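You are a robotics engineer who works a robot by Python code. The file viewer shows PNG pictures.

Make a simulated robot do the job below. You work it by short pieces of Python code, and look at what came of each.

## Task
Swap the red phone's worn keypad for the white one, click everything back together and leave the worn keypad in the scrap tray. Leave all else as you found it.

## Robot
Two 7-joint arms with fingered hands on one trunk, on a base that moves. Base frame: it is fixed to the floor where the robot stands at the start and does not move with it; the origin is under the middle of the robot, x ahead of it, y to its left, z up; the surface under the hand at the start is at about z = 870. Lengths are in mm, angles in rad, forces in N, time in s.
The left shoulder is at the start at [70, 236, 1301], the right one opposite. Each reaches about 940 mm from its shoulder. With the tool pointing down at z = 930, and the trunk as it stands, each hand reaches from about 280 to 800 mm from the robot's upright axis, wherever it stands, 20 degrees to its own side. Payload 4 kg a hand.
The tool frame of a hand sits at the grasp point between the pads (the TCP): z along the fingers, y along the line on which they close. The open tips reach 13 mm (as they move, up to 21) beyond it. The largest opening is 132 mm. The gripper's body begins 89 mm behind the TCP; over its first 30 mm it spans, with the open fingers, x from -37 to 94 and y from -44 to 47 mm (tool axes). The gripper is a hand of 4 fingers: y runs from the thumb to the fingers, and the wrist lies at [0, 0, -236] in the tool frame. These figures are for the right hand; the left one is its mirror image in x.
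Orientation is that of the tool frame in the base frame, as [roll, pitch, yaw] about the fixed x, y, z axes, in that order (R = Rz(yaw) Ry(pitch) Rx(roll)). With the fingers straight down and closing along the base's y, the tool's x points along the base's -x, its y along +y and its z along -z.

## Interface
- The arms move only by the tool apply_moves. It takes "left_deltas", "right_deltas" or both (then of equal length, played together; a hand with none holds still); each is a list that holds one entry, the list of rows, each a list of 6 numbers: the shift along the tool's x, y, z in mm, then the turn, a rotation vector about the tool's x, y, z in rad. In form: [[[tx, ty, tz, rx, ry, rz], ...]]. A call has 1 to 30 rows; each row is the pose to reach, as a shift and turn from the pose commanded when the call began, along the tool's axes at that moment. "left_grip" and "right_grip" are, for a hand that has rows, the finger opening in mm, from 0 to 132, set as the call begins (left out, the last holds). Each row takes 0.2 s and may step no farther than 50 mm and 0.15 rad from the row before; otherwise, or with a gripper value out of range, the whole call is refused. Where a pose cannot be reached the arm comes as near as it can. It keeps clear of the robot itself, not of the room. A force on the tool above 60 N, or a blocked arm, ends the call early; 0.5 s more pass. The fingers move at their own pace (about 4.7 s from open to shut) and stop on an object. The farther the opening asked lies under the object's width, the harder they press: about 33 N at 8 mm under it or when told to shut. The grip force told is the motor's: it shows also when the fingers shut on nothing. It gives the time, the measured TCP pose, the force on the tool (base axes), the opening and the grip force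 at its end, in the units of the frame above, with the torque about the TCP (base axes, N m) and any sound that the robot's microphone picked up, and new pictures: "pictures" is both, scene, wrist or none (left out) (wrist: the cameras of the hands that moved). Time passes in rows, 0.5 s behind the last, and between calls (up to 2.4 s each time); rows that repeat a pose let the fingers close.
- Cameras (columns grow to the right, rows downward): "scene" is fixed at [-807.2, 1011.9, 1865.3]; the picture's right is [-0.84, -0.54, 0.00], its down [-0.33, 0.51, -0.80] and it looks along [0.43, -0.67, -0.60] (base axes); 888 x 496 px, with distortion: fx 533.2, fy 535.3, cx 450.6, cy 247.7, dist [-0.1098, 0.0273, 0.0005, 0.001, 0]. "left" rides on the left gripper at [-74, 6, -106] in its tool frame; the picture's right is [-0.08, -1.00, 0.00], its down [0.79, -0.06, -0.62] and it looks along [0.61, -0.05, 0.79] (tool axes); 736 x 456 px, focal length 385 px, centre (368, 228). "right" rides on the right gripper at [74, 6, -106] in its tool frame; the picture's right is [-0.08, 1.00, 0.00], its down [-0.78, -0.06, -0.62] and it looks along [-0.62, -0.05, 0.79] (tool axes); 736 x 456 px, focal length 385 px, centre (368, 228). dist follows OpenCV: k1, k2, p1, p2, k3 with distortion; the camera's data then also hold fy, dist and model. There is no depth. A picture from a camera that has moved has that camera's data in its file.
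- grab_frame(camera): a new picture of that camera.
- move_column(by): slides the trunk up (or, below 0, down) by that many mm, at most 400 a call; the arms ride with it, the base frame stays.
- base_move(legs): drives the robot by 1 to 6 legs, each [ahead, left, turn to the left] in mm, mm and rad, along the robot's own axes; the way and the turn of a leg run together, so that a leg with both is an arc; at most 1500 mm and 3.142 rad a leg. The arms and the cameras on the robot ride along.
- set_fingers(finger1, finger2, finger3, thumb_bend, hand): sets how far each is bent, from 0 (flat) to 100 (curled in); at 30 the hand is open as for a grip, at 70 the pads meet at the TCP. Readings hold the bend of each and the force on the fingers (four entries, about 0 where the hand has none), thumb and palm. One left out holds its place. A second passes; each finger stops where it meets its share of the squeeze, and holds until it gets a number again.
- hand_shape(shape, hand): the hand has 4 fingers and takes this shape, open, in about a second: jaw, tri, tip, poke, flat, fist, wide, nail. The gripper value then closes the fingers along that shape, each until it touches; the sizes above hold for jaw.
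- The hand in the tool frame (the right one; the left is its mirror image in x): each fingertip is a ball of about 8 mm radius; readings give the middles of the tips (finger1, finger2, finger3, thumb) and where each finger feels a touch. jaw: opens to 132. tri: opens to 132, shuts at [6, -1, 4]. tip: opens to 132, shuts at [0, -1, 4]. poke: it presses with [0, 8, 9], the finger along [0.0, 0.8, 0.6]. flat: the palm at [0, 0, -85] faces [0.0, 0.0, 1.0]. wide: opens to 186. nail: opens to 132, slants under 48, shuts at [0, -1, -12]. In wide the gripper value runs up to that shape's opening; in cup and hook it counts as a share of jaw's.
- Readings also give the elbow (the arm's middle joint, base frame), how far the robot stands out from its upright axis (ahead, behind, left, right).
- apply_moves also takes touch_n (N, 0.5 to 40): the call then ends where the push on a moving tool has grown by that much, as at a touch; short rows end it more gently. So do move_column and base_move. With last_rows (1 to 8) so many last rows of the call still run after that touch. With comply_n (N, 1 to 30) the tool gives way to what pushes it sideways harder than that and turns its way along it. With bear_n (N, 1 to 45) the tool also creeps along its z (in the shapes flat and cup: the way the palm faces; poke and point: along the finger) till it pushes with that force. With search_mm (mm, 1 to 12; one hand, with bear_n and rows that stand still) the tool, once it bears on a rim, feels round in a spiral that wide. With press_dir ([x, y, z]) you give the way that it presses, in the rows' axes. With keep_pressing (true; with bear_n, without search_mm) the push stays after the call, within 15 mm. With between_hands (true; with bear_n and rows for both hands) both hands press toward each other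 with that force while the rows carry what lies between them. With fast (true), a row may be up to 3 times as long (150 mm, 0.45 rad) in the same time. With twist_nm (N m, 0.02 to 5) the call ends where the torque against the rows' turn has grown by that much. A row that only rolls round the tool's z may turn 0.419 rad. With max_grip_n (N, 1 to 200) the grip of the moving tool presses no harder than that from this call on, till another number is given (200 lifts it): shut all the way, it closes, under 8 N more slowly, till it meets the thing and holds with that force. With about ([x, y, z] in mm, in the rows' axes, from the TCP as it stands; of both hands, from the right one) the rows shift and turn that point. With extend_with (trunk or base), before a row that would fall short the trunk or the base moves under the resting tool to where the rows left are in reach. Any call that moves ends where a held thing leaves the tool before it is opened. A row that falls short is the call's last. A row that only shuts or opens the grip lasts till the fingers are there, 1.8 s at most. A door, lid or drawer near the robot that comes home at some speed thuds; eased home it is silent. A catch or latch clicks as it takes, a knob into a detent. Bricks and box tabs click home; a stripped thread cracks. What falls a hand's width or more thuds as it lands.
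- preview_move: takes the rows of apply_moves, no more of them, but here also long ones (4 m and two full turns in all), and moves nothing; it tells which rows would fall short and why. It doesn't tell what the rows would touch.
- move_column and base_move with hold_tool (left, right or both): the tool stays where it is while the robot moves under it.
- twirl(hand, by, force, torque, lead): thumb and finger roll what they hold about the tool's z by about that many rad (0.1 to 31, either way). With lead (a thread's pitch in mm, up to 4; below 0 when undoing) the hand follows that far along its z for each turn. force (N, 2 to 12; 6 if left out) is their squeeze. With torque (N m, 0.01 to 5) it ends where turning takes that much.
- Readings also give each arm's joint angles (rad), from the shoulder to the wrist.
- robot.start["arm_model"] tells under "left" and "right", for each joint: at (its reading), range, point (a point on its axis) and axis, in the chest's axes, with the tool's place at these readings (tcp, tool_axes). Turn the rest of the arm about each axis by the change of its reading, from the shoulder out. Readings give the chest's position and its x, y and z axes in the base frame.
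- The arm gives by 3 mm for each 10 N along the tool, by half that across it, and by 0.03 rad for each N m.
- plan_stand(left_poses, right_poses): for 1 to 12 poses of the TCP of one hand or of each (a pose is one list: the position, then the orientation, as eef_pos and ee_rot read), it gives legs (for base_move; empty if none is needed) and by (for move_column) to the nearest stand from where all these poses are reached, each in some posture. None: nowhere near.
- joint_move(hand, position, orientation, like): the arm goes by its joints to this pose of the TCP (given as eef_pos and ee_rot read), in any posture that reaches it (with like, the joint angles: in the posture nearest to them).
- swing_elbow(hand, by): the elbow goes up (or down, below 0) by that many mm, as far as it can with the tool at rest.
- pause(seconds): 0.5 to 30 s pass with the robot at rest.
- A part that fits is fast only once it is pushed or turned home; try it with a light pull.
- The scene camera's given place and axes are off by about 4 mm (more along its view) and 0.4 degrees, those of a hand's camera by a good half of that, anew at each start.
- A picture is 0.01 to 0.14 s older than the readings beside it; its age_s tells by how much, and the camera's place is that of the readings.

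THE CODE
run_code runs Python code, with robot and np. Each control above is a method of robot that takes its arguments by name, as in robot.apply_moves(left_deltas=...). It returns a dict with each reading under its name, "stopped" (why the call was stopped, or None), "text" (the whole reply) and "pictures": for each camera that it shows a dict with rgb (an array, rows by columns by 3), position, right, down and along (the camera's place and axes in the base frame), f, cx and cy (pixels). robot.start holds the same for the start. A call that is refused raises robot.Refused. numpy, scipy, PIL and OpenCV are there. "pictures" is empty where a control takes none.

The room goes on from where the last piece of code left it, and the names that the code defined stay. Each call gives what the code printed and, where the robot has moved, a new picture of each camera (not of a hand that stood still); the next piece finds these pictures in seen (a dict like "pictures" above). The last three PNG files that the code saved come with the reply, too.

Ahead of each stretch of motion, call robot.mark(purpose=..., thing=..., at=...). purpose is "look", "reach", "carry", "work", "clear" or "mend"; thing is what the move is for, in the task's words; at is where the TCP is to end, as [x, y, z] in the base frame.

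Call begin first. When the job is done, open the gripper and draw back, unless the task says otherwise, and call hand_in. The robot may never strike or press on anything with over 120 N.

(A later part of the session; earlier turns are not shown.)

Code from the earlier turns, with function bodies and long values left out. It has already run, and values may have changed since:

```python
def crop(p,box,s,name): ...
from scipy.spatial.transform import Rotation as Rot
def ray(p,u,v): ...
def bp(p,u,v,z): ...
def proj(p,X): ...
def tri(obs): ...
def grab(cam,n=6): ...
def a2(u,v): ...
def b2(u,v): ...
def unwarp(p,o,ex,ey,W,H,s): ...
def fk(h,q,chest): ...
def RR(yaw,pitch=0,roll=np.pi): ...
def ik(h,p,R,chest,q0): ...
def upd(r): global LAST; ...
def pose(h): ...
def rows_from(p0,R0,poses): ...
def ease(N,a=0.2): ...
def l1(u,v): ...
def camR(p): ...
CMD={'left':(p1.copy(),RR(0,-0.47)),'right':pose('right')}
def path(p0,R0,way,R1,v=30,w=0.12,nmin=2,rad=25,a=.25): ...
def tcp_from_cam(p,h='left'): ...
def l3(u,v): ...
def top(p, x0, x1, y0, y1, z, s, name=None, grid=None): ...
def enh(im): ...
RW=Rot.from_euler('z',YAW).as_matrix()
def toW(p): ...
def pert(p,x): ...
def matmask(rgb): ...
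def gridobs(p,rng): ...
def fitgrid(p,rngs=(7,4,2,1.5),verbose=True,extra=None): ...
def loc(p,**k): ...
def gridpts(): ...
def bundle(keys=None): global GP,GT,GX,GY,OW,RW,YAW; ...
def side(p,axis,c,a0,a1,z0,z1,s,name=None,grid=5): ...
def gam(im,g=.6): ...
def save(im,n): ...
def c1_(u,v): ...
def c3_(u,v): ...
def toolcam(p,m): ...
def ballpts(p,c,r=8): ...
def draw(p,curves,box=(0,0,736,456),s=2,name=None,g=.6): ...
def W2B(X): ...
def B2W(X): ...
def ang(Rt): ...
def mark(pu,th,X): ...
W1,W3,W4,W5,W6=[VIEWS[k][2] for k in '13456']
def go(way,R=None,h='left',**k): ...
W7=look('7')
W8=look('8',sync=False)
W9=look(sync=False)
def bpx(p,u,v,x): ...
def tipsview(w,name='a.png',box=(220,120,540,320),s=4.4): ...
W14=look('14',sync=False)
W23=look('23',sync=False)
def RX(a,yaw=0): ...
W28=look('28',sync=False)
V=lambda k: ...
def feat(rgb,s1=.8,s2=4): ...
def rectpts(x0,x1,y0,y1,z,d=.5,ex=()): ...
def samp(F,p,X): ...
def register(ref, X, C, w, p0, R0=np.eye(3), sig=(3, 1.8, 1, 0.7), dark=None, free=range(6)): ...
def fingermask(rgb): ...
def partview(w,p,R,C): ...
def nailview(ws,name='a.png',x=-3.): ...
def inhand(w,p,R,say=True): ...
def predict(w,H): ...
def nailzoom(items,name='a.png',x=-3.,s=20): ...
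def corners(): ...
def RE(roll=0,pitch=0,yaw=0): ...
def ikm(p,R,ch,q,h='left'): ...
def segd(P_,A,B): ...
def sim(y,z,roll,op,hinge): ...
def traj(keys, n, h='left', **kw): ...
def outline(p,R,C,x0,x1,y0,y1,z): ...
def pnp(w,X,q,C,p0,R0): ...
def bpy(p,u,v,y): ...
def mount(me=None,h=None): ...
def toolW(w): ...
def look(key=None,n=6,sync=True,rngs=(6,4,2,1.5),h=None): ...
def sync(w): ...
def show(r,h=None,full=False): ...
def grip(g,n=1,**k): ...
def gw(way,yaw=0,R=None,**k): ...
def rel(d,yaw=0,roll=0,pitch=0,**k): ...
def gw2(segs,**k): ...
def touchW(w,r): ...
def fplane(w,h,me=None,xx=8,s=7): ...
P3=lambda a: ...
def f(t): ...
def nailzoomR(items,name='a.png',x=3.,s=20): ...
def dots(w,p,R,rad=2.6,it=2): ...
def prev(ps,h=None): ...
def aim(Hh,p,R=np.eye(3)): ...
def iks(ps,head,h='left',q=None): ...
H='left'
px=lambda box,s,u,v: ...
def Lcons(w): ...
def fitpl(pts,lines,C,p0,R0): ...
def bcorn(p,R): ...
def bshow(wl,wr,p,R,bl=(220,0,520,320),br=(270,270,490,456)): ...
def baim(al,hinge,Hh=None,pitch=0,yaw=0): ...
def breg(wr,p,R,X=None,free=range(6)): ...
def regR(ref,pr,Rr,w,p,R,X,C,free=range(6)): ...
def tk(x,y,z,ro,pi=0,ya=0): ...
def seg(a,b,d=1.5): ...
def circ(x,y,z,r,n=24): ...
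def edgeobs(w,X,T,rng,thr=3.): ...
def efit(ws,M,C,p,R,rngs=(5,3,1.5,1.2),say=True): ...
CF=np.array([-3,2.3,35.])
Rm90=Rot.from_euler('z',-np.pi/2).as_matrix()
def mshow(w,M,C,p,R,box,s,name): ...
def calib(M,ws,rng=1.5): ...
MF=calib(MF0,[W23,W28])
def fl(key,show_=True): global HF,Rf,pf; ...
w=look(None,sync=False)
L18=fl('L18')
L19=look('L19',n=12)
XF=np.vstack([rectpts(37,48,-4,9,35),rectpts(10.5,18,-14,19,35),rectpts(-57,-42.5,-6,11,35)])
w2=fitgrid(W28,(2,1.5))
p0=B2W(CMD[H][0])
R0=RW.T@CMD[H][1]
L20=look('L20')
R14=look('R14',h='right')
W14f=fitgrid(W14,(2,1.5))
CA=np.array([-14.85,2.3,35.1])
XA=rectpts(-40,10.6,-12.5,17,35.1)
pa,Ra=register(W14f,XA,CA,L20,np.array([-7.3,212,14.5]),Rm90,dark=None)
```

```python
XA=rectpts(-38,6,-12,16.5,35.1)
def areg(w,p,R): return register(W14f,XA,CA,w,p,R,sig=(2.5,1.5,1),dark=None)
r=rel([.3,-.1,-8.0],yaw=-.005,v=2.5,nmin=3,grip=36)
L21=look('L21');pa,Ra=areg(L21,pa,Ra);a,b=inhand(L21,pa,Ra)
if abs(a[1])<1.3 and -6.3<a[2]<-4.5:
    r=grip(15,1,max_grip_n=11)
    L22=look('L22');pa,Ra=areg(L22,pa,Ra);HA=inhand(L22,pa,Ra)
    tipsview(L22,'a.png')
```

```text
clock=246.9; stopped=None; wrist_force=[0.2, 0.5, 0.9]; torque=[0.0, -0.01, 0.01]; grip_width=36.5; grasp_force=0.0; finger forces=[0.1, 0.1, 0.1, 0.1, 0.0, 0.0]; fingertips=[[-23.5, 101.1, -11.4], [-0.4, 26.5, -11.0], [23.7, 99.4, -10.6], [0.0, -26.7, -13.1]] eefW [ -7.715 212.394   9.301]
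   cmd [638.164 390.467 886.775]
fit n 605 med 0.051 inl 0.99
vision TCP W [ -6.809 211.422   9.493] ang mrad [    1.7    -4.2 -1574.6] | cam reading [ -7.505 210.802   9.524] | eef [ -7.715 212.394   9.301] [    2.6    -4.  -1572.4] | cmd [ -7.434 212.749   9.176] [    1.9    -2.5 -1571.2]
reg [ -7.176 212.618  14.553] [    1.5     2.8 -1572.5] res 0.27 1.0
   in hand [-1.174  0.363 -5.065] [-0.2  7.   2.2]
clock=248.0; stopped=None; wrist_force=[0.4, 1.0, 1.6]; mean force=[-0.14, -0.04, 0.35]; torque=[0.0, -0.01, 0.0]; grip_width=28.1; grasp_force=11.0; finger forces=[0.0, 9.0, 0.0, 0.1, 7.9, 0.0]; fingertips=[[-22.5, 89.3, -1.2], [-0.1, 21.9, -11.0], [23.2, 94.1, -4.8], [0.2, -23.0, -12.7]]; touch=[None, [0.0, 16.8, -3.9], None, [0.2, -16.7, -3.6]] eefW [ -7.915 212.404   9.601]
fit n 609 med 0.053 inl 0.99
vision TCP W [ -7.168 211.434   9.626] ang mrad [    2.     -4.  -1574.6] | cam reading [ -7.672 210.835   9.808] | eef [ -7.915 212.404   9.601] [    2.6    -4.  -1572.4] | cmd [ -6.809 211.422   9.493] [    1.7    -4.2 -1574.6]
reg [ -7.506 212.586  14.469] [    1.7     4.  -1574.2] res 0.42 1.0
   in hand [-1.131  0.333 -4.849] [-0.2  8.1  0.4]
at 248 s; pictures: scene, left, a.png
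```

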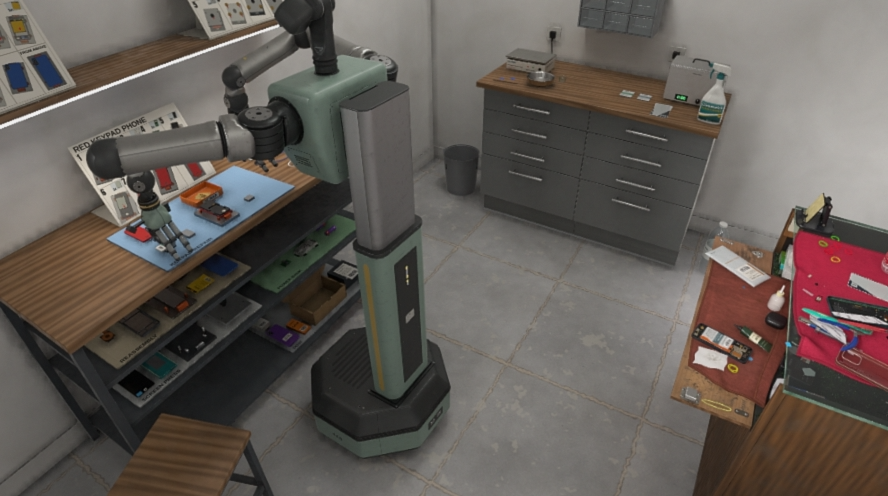

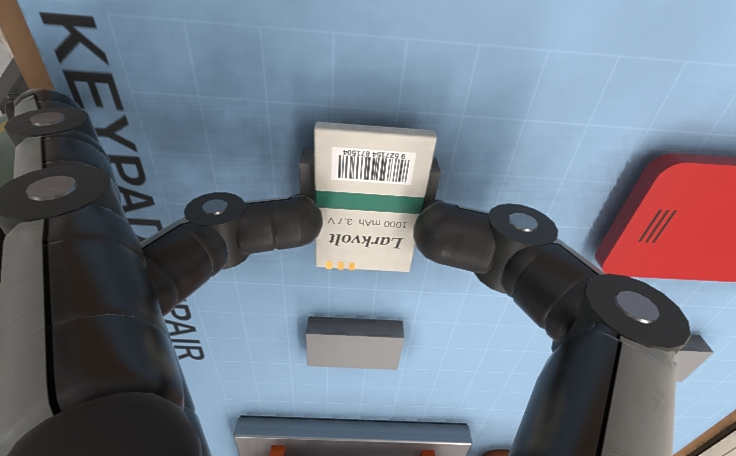

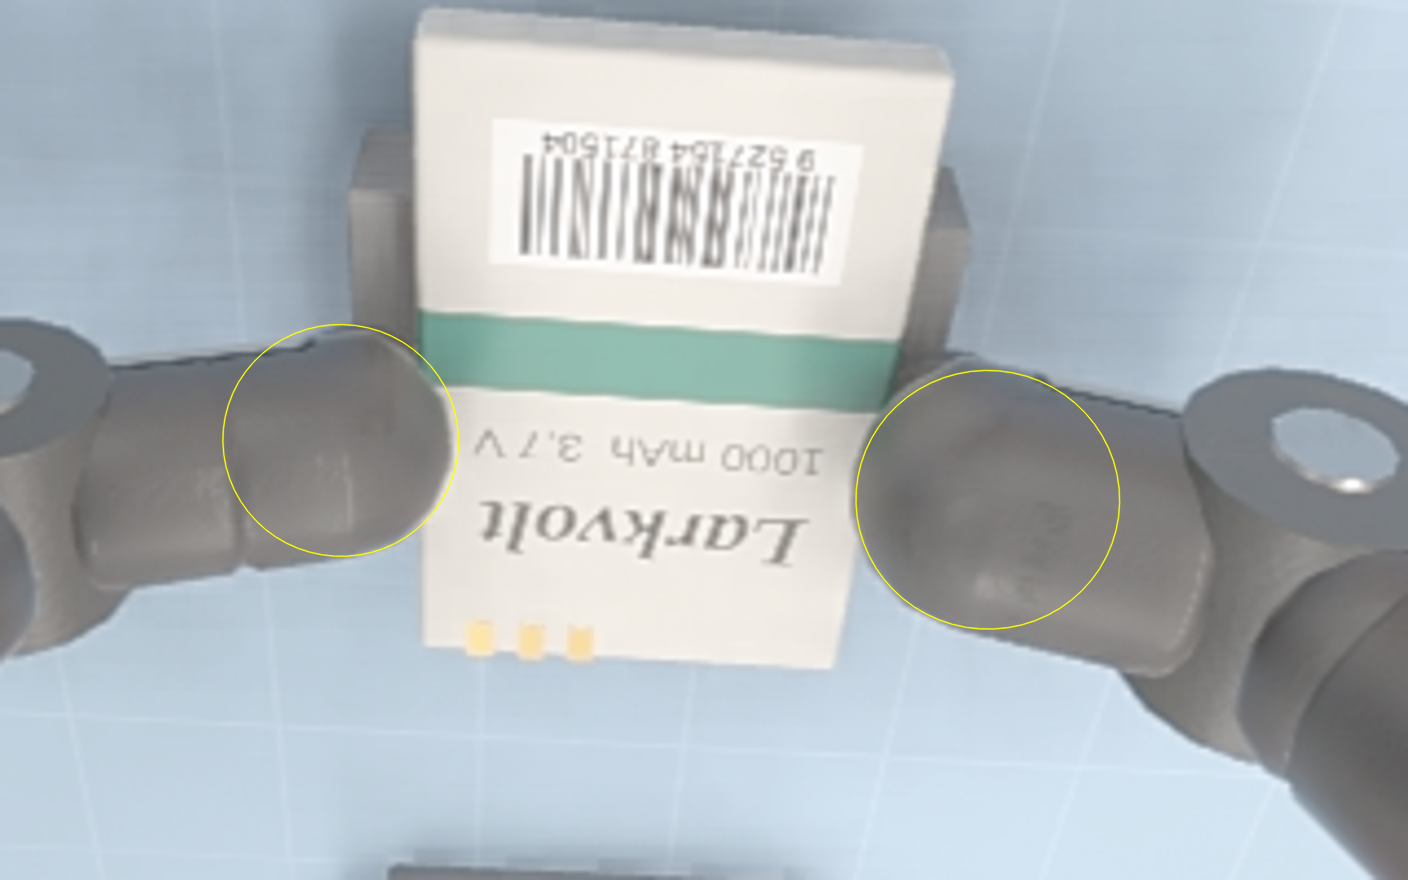

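```python
XA=rectpts(-38,6,-10.5,15.2,35.1)
pa,Ra=areg(L22,pa,Ra);HA=inhand(L22,pa,Ra)
pt,Rt=aim(HA,CA);print(pt,ang(Rt))
mark('carry','battery',pt)
p0=B2W(CMD[H][0]);R0=RW.T@CMD[H][1]
r=gw2([(p0+[0,0,18],R0,8),([p0+[0,0,50],pt+[0,0,32],pt+[0,0,20]],Rt,20),(pt+[0,0,9],Rt,5)],hold=0)
def al(key):
    global pa,Ra,HA
    w=look(key);pa,Ra=areg(w,*predict(w,HA));HA=inhand(w,pa,Ra);tipsview(w,'a.png',box=(220,80,540,300));return w
L23=al('L23')
```

```text
reg [ -7.508 212.613  14.508] [    0.4     4.4 -1574.2] res 0.4 1.0
   in hand [-1.158  0.335 -4.888] [-1.5  8.4  0.4]
[-13.65    2.642  30.222] [ 1.6 -8.4 -0.4]
clock=252.7; stopped=None; wrist_force=[-0.6, -0.7, 0.0]; torque=[0.03, 0.01, 0.03]; grip_width=27.3; grasp_force=11.2; finger forces=[0.0, 8.9, 0.0, 0.0, 8.3, 0.1]; fingertips=[[-23.3, 85.4, 0.7], [-0.1, 21.9, -11.0], [23.0, 83.7, 2.3], [0.7, -23.1, -11.9]]; touch=[None, [0.4, 17.0, -4.1], None, [-0.2, -16.9, -4.1]] eefW [-12.664   2.398  37.501]
fit n 559 med 0.047 inl 1.0
vision TCP W [-12.73    2.183  37.6  ] ang mrad [  6.4 -10.2  -0.5] | cam reading [-12.3     2.263  38.558] | eef [-12.664   2.398  37.501] [ 6.6 -9.  -0.4] | cmd [-13.65    2.642  39.222] [ 1.6 -8.4 -0.4]
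reg [-14.093   2.013  42.177] [ 3.2 -5.2 -0.4] res 0.24 1.0
   in hand [-1.316  0.141 -4.591] [-3.2  5.   0.1]
at 253 s; pictures: scene, left, a.png
```

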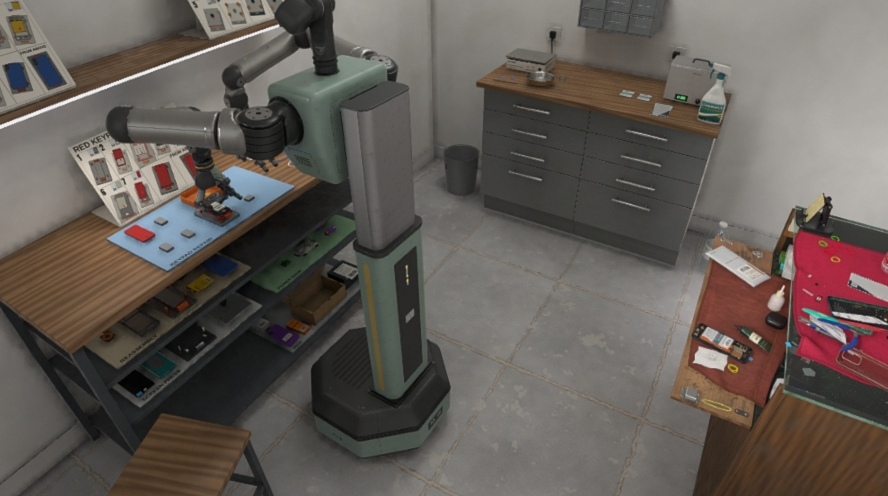

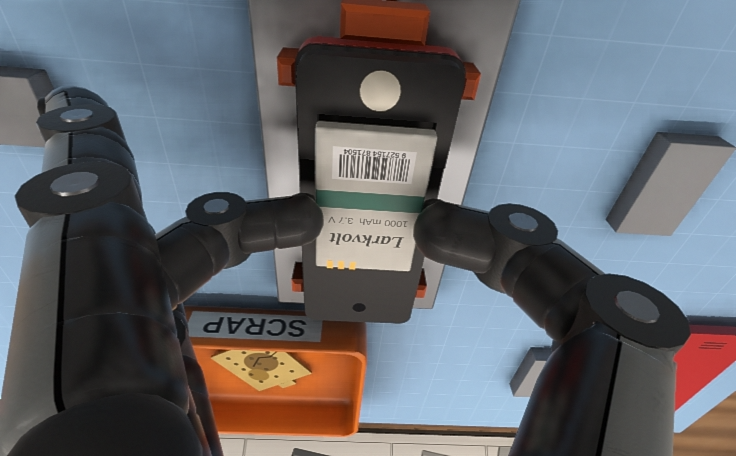

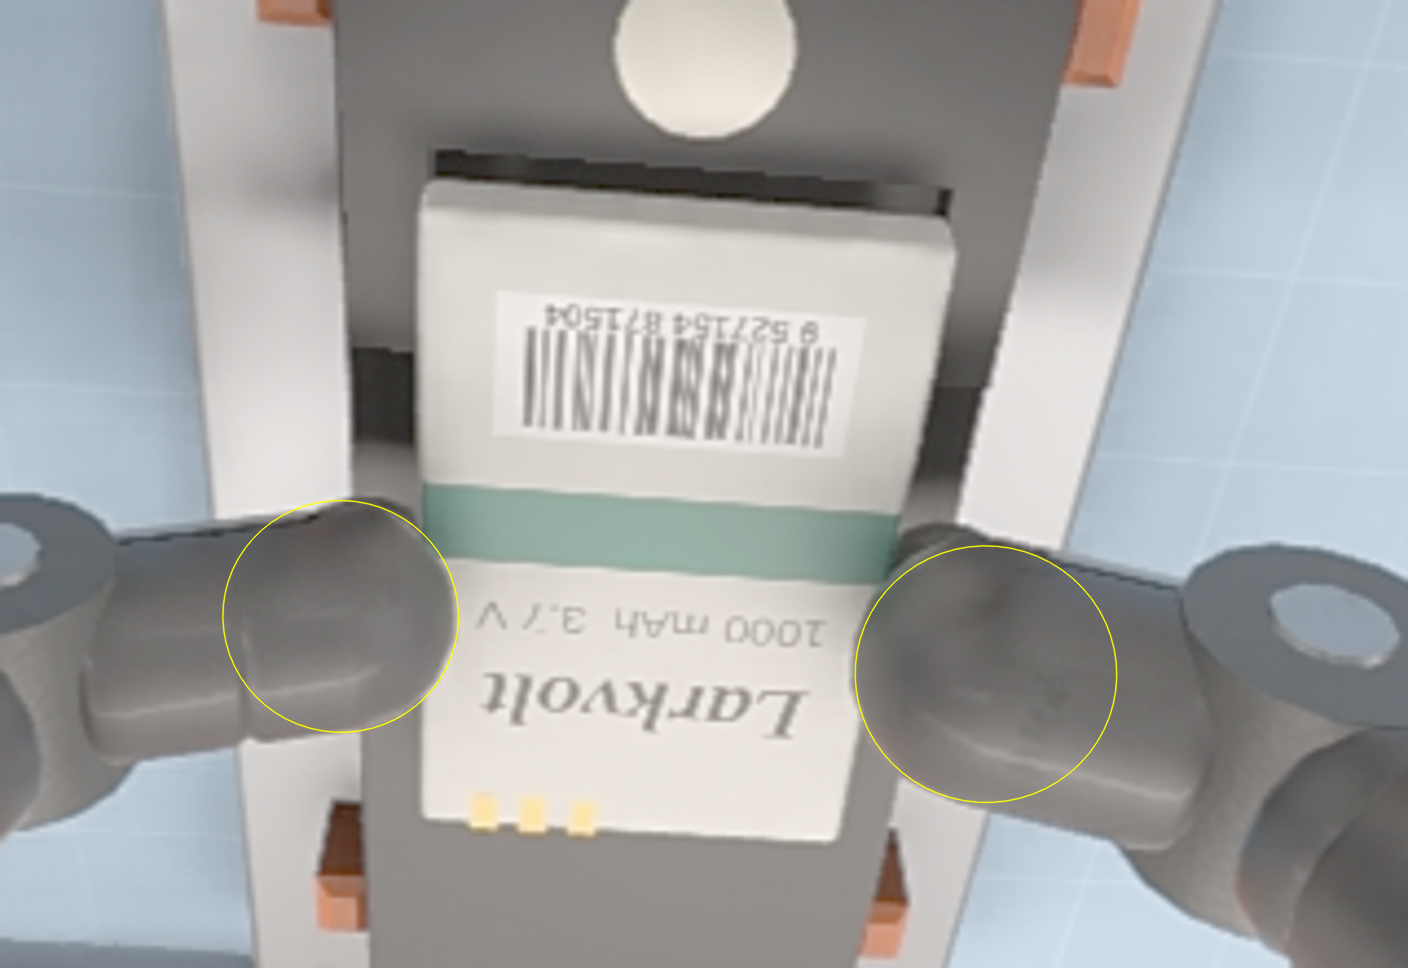

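```python
r=rel([-.55,.15,-2.3],nmin=2)
L24=al('L24')
```

```text
clock=253.3; stopped=None; wrist_force=[0.1, -0.3, 0.7]; torque=[-0.02, -0.01, 0.02]; grip_width=27.3; grasp_force=11.0; finger forces=[0.0, 8.7, 0.0, 0.0, 8.3, 0.0]; fingertips=[[-23.3, 85.4, 0.7], [-0.1, 21.9, -11.0], [23.0, 83.7, 2.3], [0.7, -23.1, -11.9]]; touch=[None, [0.2, 16.9, -4.1], None, [0.9, -17.3, -3.4]] eefW [-14.892   4.003  37.401]
   cmd [642.088 180.007 912.899]
fit n 554 med 0.052 inl 1.0
vision TCP W [-13.939   3.304  36.719] ang mrad [  6.2 -11.2  -0.7] | cam reading [-14.063   2.041  36.384] | eef [-14.892   4.003  37.401] [ 6.6 -9.  -0.4] | cmd [-13.28    2.333  35.3  ] [  6.4 -10.2  -0.5]
reg [-15.308   3.135  41.294] [ 3.1 -6.  -0.5] res 0.24 1.0
   in hand [-1.317  0.141 -4.591] [-3.2  5.2  0.2]
at 253 s; pictures: scene, a.png
```

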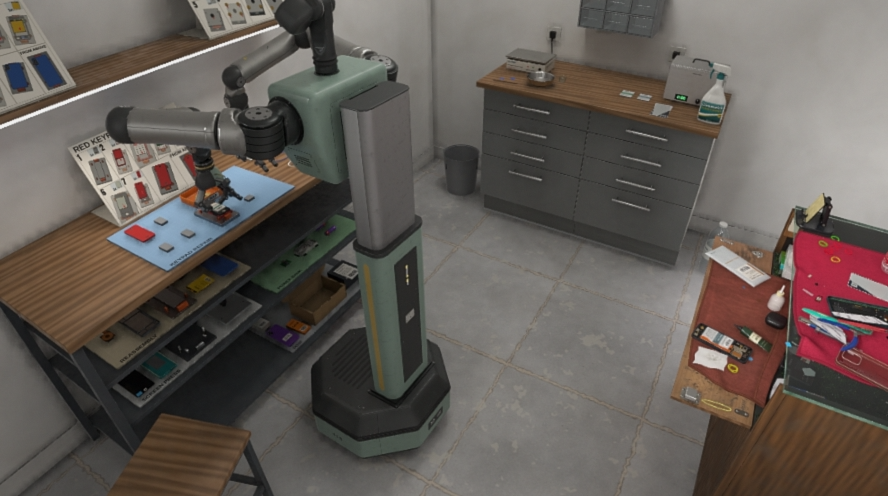

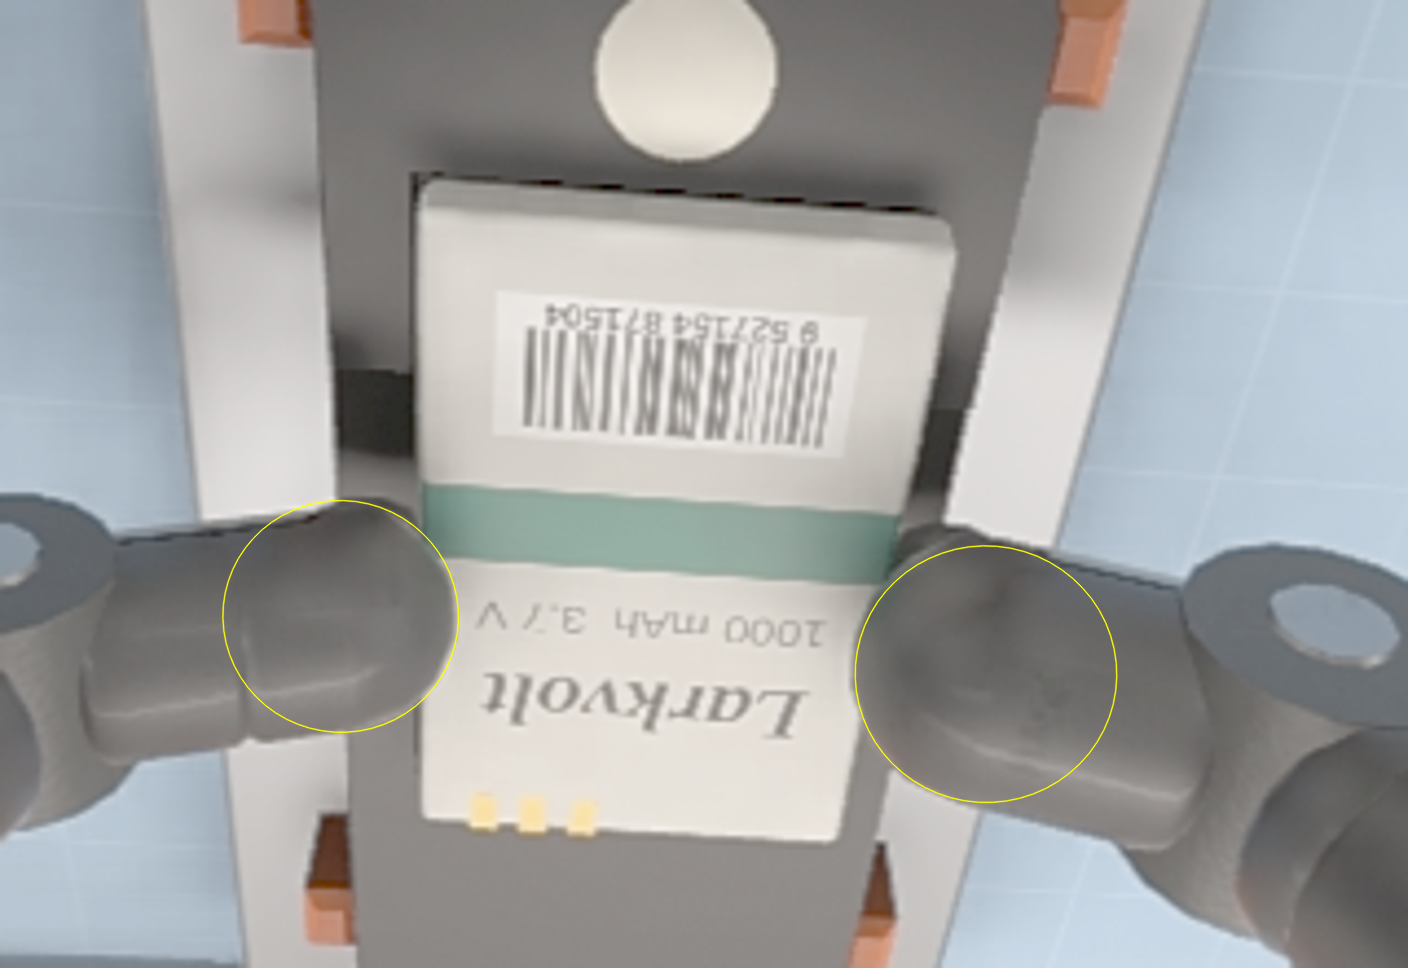

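```python
r=rel([[.35,-.6,-1.4],[.35,-.6,-7.2]],v=1.5,rad=.6,touch_n=4)
L25=al('L25')
```

```text
clock=255.5; stopped=stopped in row 7 (left hand): the force on the tool changed by as much as was asked; the commanded pose now lies on the row's line, as far along as the tool got; wrist_force=[-0.7, 0.4, 0.8]; torque=[-0.02, -0.01, 0.02]; grip_width=27.2; grasp_force=10.8; finger forces=[0.1, 9.8, 0.0, 0.0, 8.5, 0.0]; fingertips=[[-23.3, 85.4, 0.7], [-0.1, 21.9, -11.0], [23.0, 83.7, 2.3], [0.7, -23.1, -11.9]]; touch=[None, [-0.2, 17.3, -3.9], None, [0.0, -16.4, -3.0]] eefW [-12.927   3.211  31.301]
   EXTRA {'heard': 'snap', 'stopped in row 7 (left hand)': "the force on the tool changed by as much as was asked; the commanded pose now lies on the row's line, as far along as the tool got"}
   cmd [642.4 180.9 908.9]
fit n 540 med 0.055 inl 1.0
vision TCP W [-13.587   2.481  30.607] ang mrad [  6.1 -10.8  -0.8] | cam reading [-13.624   2.768  31.492] | eef [-12.927   3.211  31.301] [ 6.6 -9.  -0.4] | cmd [-12.927   3.211  31.301] [ 6.6 -9.  -0.4]
reg [-14.975   2.286  35.214] [-2.  -0.1 -0.6] res 0.25 1.0
   in hand [-1.338  0.167 -4.623] [-8.1 10.7  0.2]
at 255 s; pictures: scene, left, a.png
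```

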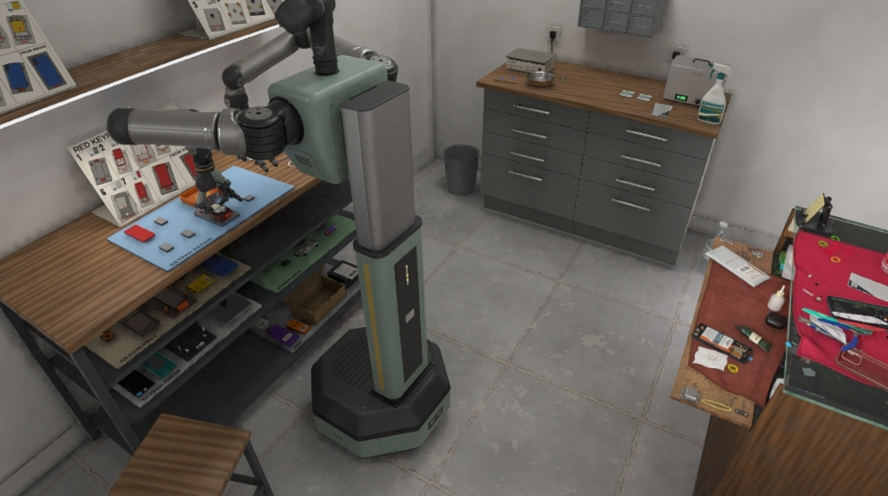

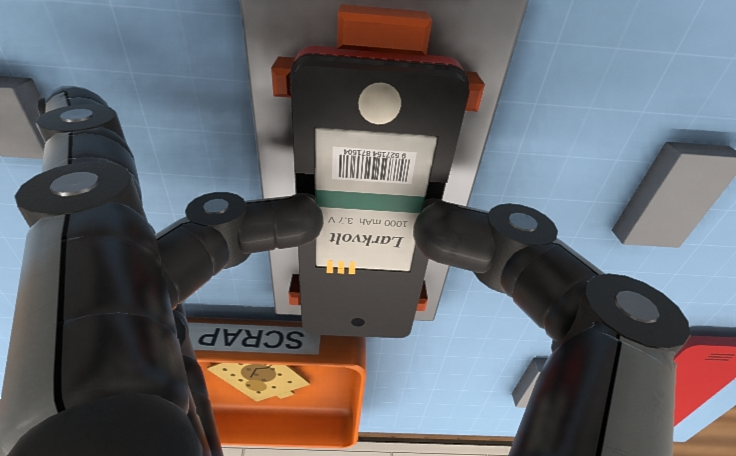

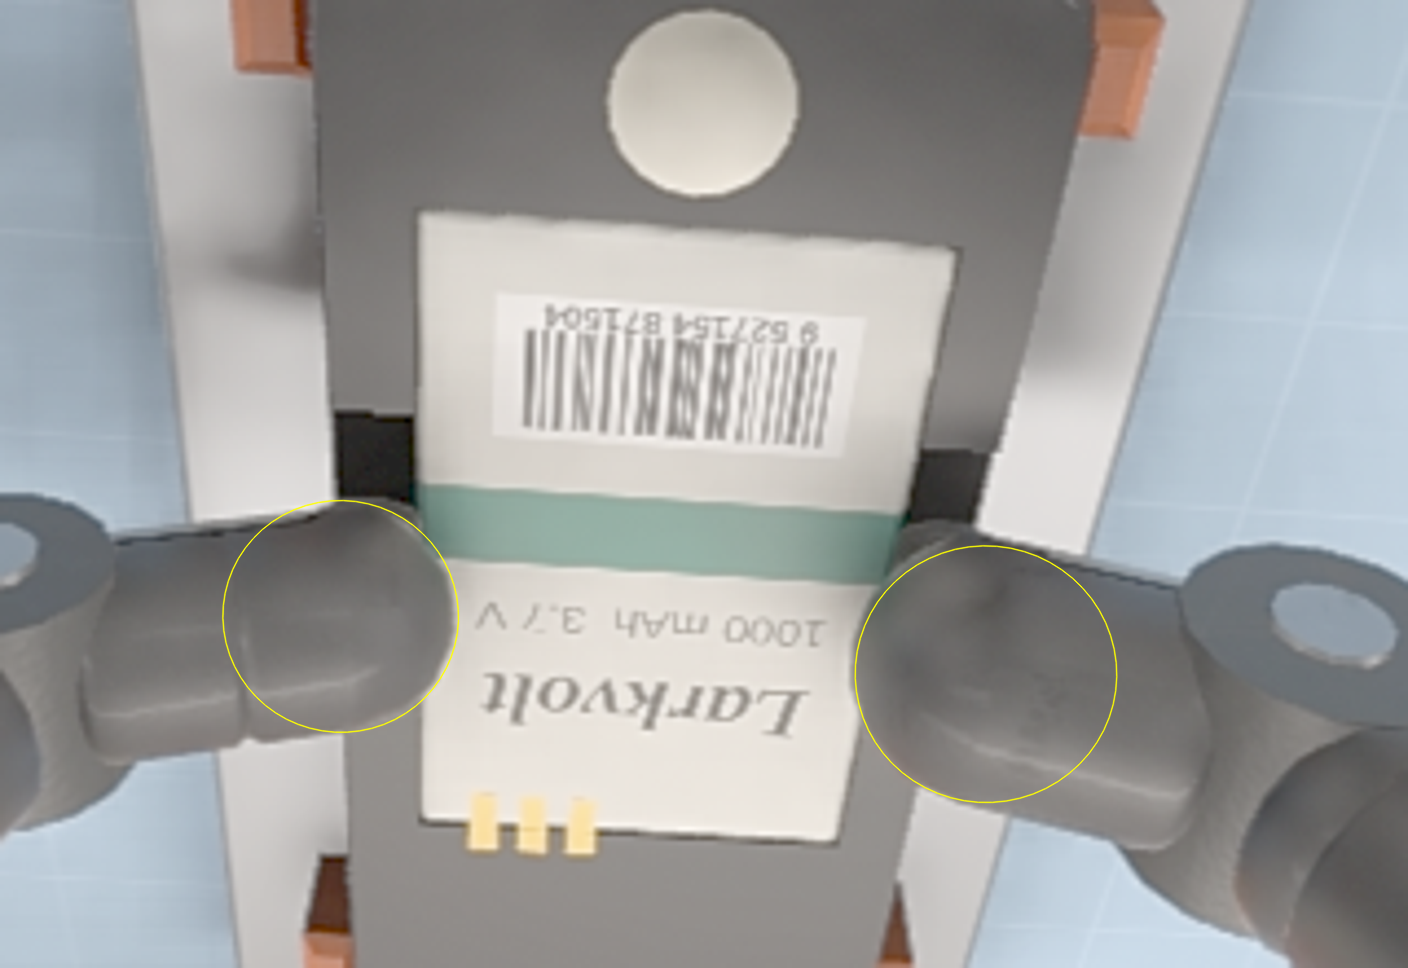

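```python
mark('work','battery',[-13.6,2.5,30.3])
r=rel([0,0,-1.8],nmin=2,hold=1)
r=rel([0,0,2.3],nmin=2,hold=2)
L26=al('L26')
save(np.hstack([gam(top(w,-68,62,-30,35,36.7,7,grid=10),.7) for w in(W5,W7,W8)]),'b.png')
print(toolW(W7)[0],toolW(W8)[0],toolW(W9)[0])
```

```text
clock=256.1; stopped=None; wrist_force=[1.4, -1.1, 4.7]; torque=[-0.01, 0.0, 0.0]; grip_width=27.1; grasp_force=10.6; finger forces=[0.0, 11.2, 0.0, 0.0, 9.3, 0.0]; fingertips=[[-23.3, 85.4, 0.7], [-0.1, 21.9, -11.0], [23.0, 83.7, 2.3], [0.7, -23.1, -11.9]]; touch=[None, [-0.5, 16.8, -4.3], None, [0.2, -17.2, -3.8]] eefW [-12.922   3.311  31.101]
   cmd [641.774 180.14  906.405]
clock=257.0; stopped=None; wrist_force=[-0.5, 0.2, 0.0]; mean force=[0.19, -1.34, 0.16]; torque=[0.01, 0.0, 0.01]; grip_width=27.0; grasp_force=10.6; finger forces=[0.0, 10.0, 0.0, 0.0, 8.4, 0.0]; fingertips=[[-23.3, 85.4, 0.7], [-0.1, 21.9, -11.0], [23.0, 83.7, 2.3], [0.7, -23.1, -11.9]]; touch=[None, [-0.3, 17.1, -3.8], None, [-0.9, -17.0, -2.6]] eefW [-12.922   3.311  31.301]
   cmd [641.774 180.14  908.705]
fit n 543 med 0.056 inl 1.0
vision TCP W [-13.605   2.509  30.594] ang mrad [  6.1 -10.7  -0.7] | cam reading [-13.631   2.878  31.484] | eef [-12.922   3.311  31.301] [  7.6 -11.   -1.4] | cmd [-13.587   2.481  31.107] [  6.1 -10.8  -0.8]
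reg [-14.972   2.298  35.195] [-1.6 -0.1 -0.6] res 0.27 1.0
   in hand [-1.318  0.184 -4.617] [-7.7 10.6  0.1]
[-3.146 -0.027 40.668] [-2.983  2.738 37.81 ] [-2.989  3.754 46.073]
at 257 s; pictures: scene, a.png, b.png
```

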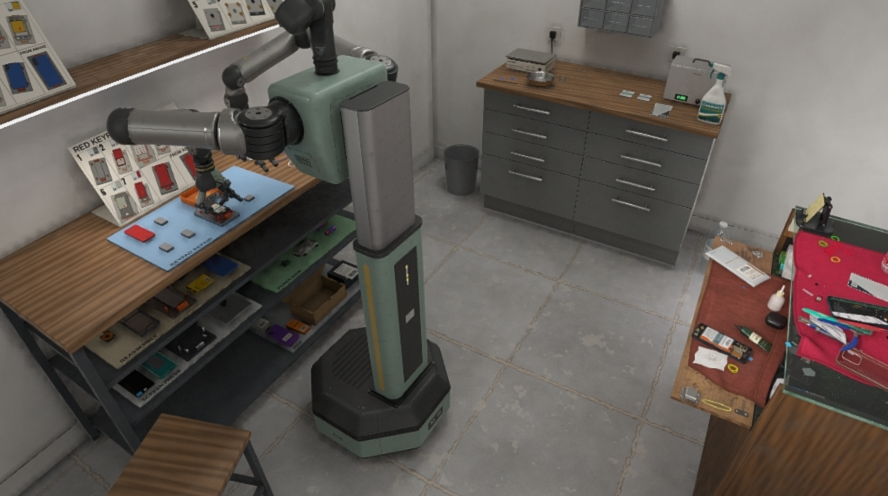

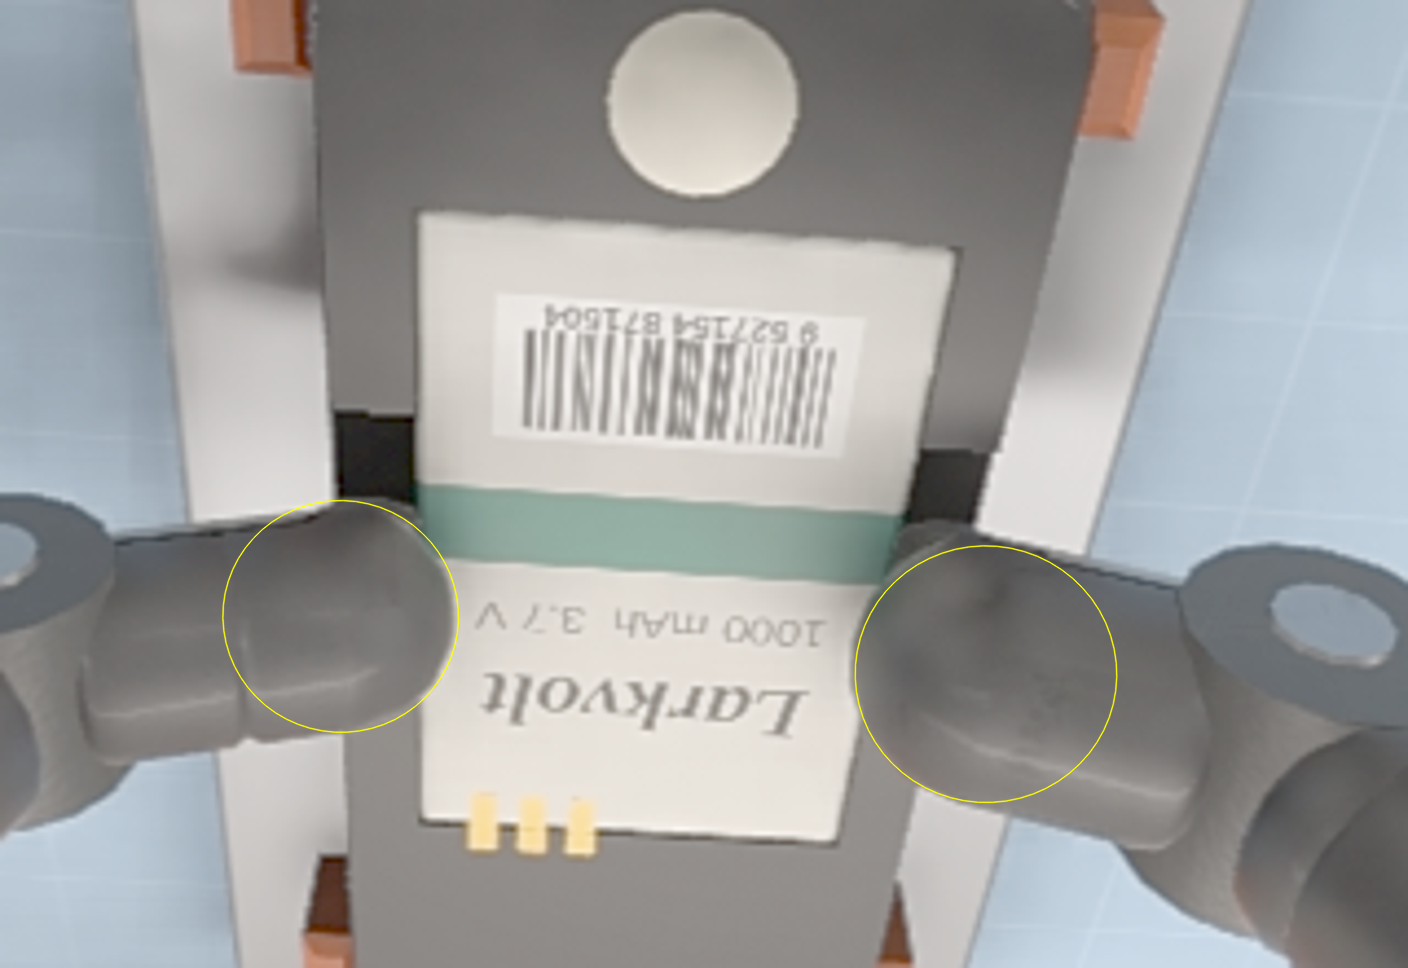

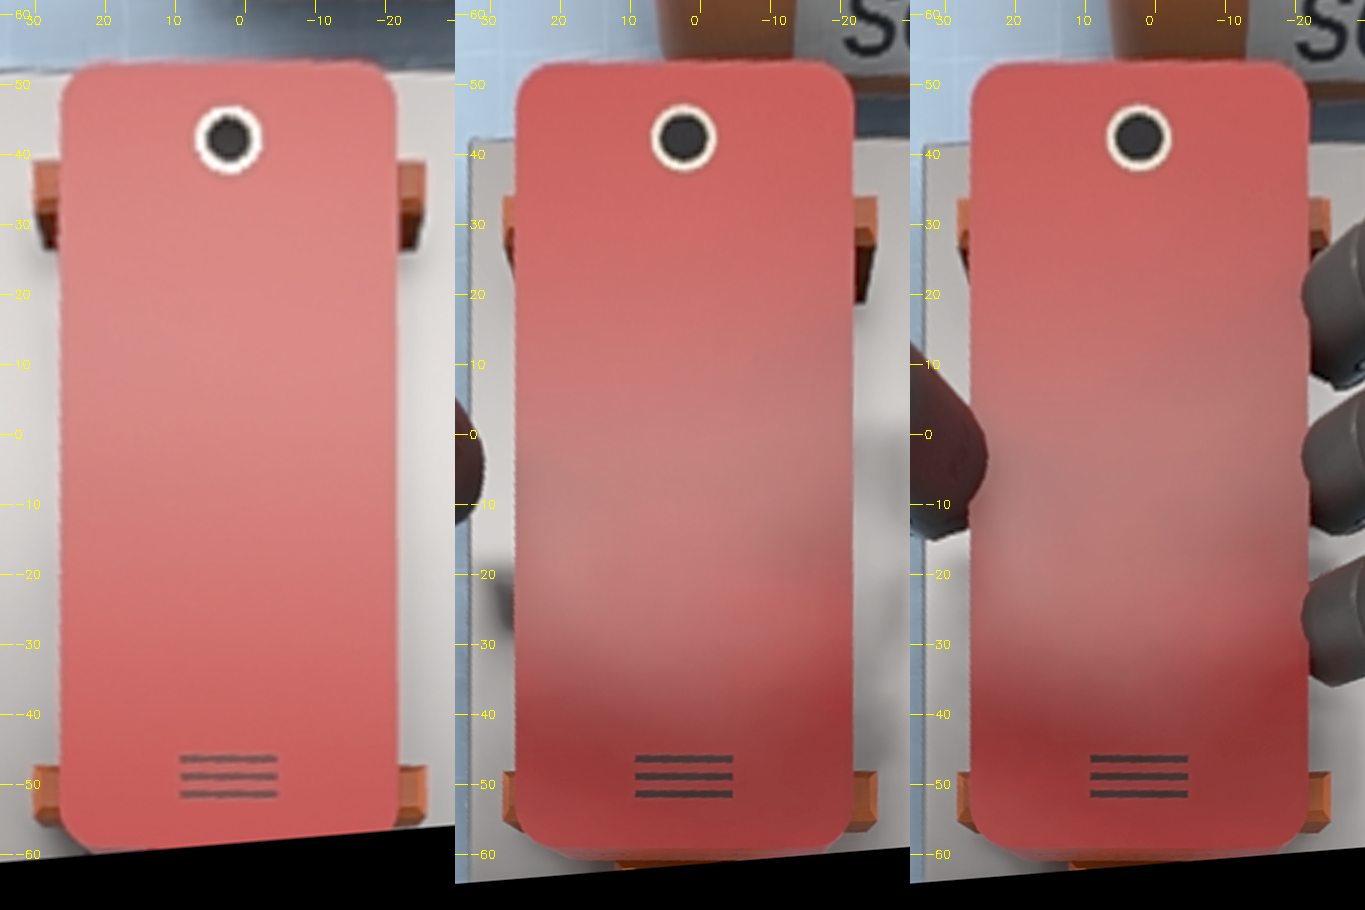

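```python
r=rel([0,0,.7],nmin=1,hold=2)
L27=al('L27')
if 'heard' not in r and abs(pa[2]-35.2)<.15:
    mark('clear','battery',[-13.6,2.5,55])
    grip(36,1)
    L28=look('L28');pa,Ra=areg(L28,CA.copy(),np.eye(3))
W7f=fitgrid(W7,(2,1.5));CC=np.array([-3,2.35,36.8])
MC0=circ(42.3,2.3,36.8,4.7,24)+circ(42.3,2.3,36.8,3.4,16)+seg([53.2,19,36.8],[53.2,-14,36.8])
for y in(26.4,-21.7): MC0+=seg([31,y,36.8],[46,y,36.8],1)+seg([-52,y,36.8],[-38,y,36.8],1)
MC0+=seg([-37,26.4,36.8],[-17,26.4,36.8])+seg([10,26.4,36.8],[30,26.4,36.8])
for x in(-45.8,-51.9): MC0+=seg([x,8,36.8],[x,-3.5,36.8],1)
MC=calib(MC0,[W7f],1.2);print(len(MC),len(MC0))
for w in(W7f,fitgrid(W8,(2,1.5)),fitgrid(W5,(2,1.5))): efit(w,MC,CC,CC.copy(),np.eye(3),(1.2,1.2))
mshow(W7f,MC,CC,CC,np.eye(3),(240,0,520,340),3,'a.png')
```

```text
clock=257.7; stopped=None; wrist_force=[0.4, -0.5, -1.0]; mean force=[-0.27, -1.09, -0.23]; torque=[0.0, -0.05, -0.02]; grip_width=26.9; grasp_force=10.8; finger forces=[0.0, 9.8, 0.1, 0.0, 8.6, 0.0]; fingertips=[[-23.3, 85.4, 0.7], [-0.1, 21.9, -11.0], [23.0, 83.7, 2.3], [0.7, -23.1, -11.9]]; touch=[None, [-0.7, 17.6, -4.2], None, [-0.1, -17.0, -3.0]] eefW [-12.922   3.311  31.301]
   cmd [641.755 180.168 908.893]
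fit n 542 med 0.057 inl 1.0
vision TCP W [-13.598   2.5    30.599] ang mrad [  6.1 -10.8  -0.7] | cam reading [-13.628   2.783  31.489] | eef [-12.922   3.311  31.301] [  7.6 -11.   -1.4] | cmd [-13.605   2.509  31.294] [  6.1 -10.7  -0.7]
reg [-14.974   2.298  35.205] [-1.8 -0.  -0.6] res 0.26 1.0
   in hand [-1.326  0.175 -4.621] [-8.  10.7  0.1]
clock=259.2; stopped=None; wrist_force=[-0.1, -0.3, -0.1]; mean force=[-0.23, -0.28, -0.09]; torque=[0.0, -0.02, -0.02]; grip_width=35.7; grasp_force=0.0; finger forces=[0.1, 0.0, 0.1, 0.0, 0.0, 0.1]; fingertips=[[-23.4, 97.7, -6.6], [0.0, 25.3, -10.6], [22.9, 97.9, -7.6], [-0.2, -28.2, -13.4]] eefW [-12.409   3.587  31.601]
fit n 553 med 0.05 inl 1.0
vision TCP W [-13.125   2.862  30.824] ang mrad [  6.2 -11.2  -0.6] | cam reading [-13.174   3.179  31.716] | eef [-12.409   3.587  31.601] [  7.6 -11.   -1.4] | cmd [-13.598   2.5    30.599] [  6.1 -10.8  -0.7]
reg [-14.952   2.291  35.164] [ 1.4 -0.9 -0.3] res 0.3 1.0
fit n 537 med 0.05 inl 1.0
161 168
fit n 587 med 0.054 inl 1.0
fit n 991 med 0.064 inl 1.0
efit [-3.    2.35 36.8 ] [-0.  0. -0.] n 158 of 161 med 0.0
efit [-3.006  2.33  36.828] [ 1.8  0.1 -0.1] n 160 of 161 med 0.07
efit [-3.022  2.379 36.863] [-2.4  0.5  1.3] n 155 of 161 med 0.12
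at 259 s; pictures: scene, left, a.png
```

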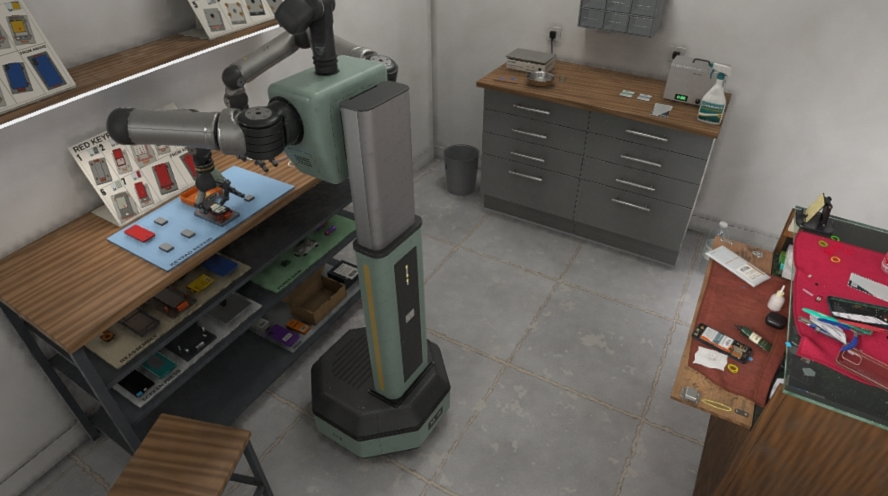

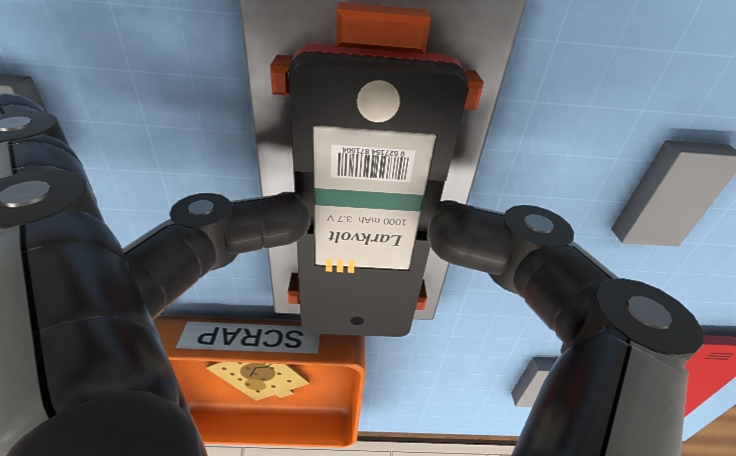

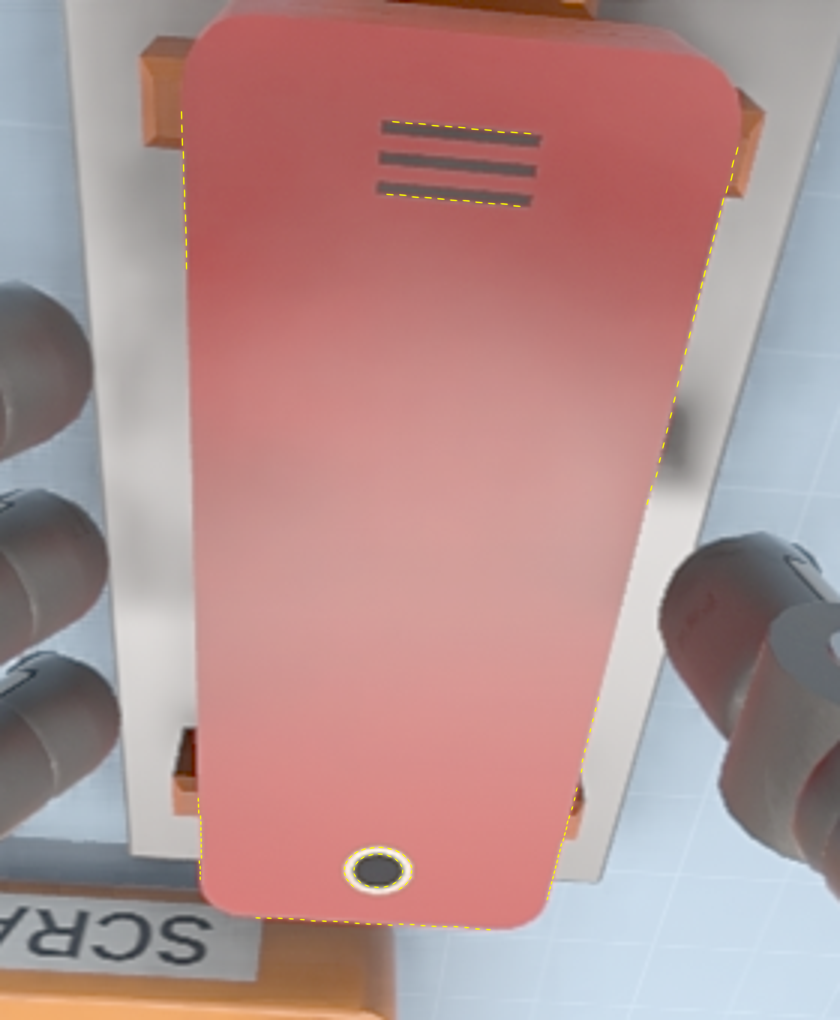

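```python
mark('reach','red back cover',[136.5,211,14.3])
p0=B2W(CMD[H][0]);R0=RW.T@CMD[H][1]
r=gw2([(p0+[0,0,14],R0,10),([p0+[0,0,32],[136.5,211,58]],0,26)],hold=0)
r=upd(robot.hand_shape(shape='jaw',hand='left'));show(r)
L29=look('L29');pc,Rc=efit(L29,MC,CC,np.array([136.3,210.8,11.5]),np.eye(3),(4,2.5,1.5,1.2))
yc=Rot.from_matrix(Rc).as_euler('xyz')[2];assert abs(yc)<.03 and np.linalg.norm(pc[:2]-[136.3,210.8])<3
r=gw2([([pc[0],pc[1]+.3,19],yc,4)],grip=60,hold=0)
L30=look('L30');pc,Rc=efit(L30,MC,CC,pc,Rc,(2.5,1.5,1.2));inhand(L30,pc,Rc)
mshow(L30,MC,CC,pc,Rc,(220,0,540,340),3,'a.png')
```

```text
clock=262.6; stopped=None; wrist_force=[0.5, 0.1, 0.8]; torque=[-0.03, 0.02, 0.01]; grip_width=36.0; grasp_force=0.2; finger forces=[0.0, 0.1, 0.0, 0.0, 0.0, 0.0]; fingertips=[[-22.9, 103.0, -12.2], [0.0, 25.3, -10.6], [22.9, 102.6, -12.1], [-0.2, -28.2, -13.4]] eefW [135.981 211.125  58.101]
clock=263.5; stopped=None; wrist_force=[0.5, -0.1, -0.2]; torque=[0.06, -0.03, 0.01]; grip_width=131.3; grasp_force=0.1; finger forces=[0.1, 0.0, 0.0, 0.0, 0.0, 0.0]; fingertips=[[-23.1, 75.6, 4.8], [-0.3, 71.3, 6.2], [23.0, 75.2, 5.3], [-0.5, -73.7, 4.1]] eefW [136.076 211.021  57.701]
fit n 259 med 0.047 inl 1.0
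vision TCP W [135.058 210.619  56.991] ang mrad [-3.4  0.1 -1.9] | cam reading [135.55  210.881  57.033] | eef [136.076 211.021  57.701] [-0.6  1.  -0.4] | cmd [136.5 211.   58. ] [-0.  0.  0.]
efit [136.917 210.904  10.781] [6.3 1.7 4.5] n 155 of 161 med 0.13
clock=266.1; stopped=None; wrist_force=[-0.2, 0.6, -0.6]; torque=[0.03, 0.0, 0.03]; grip_width=59.3; grasp_force=0.1; finger forces=[0.1, 0.0, 0.0, 0.0, 0.1, 0.1]; fingertips=[[-22.8, 37.0, 4.4], [0.1, 37.8, 4.9], [23.3, 37.2, 4.8], [0.0, -39.0, 3.2]] eefW [138.934 212.189  20.401]
fit n 136 med 0.06 inl 0.99
vision TCP W [138.222 212.267  19.546] ang mrad [-4.5  2.6  7.1] | cam reading [137.531 212.618  18.786] | eef [138.934 212.189  20.401] [-2.6  3.   7.6] | cmd [136.917 211.204  19.   ] [0.  0.  4.5]
efit [136.845 210.913  11.001] [5.  3.3 4.4] n 159 of 161 med 0.17
   in hand [-1.363  1.306  8.555] [ 9.6  0.7 -2.7]
at 266 s; pictures: scene, left, a.png
```

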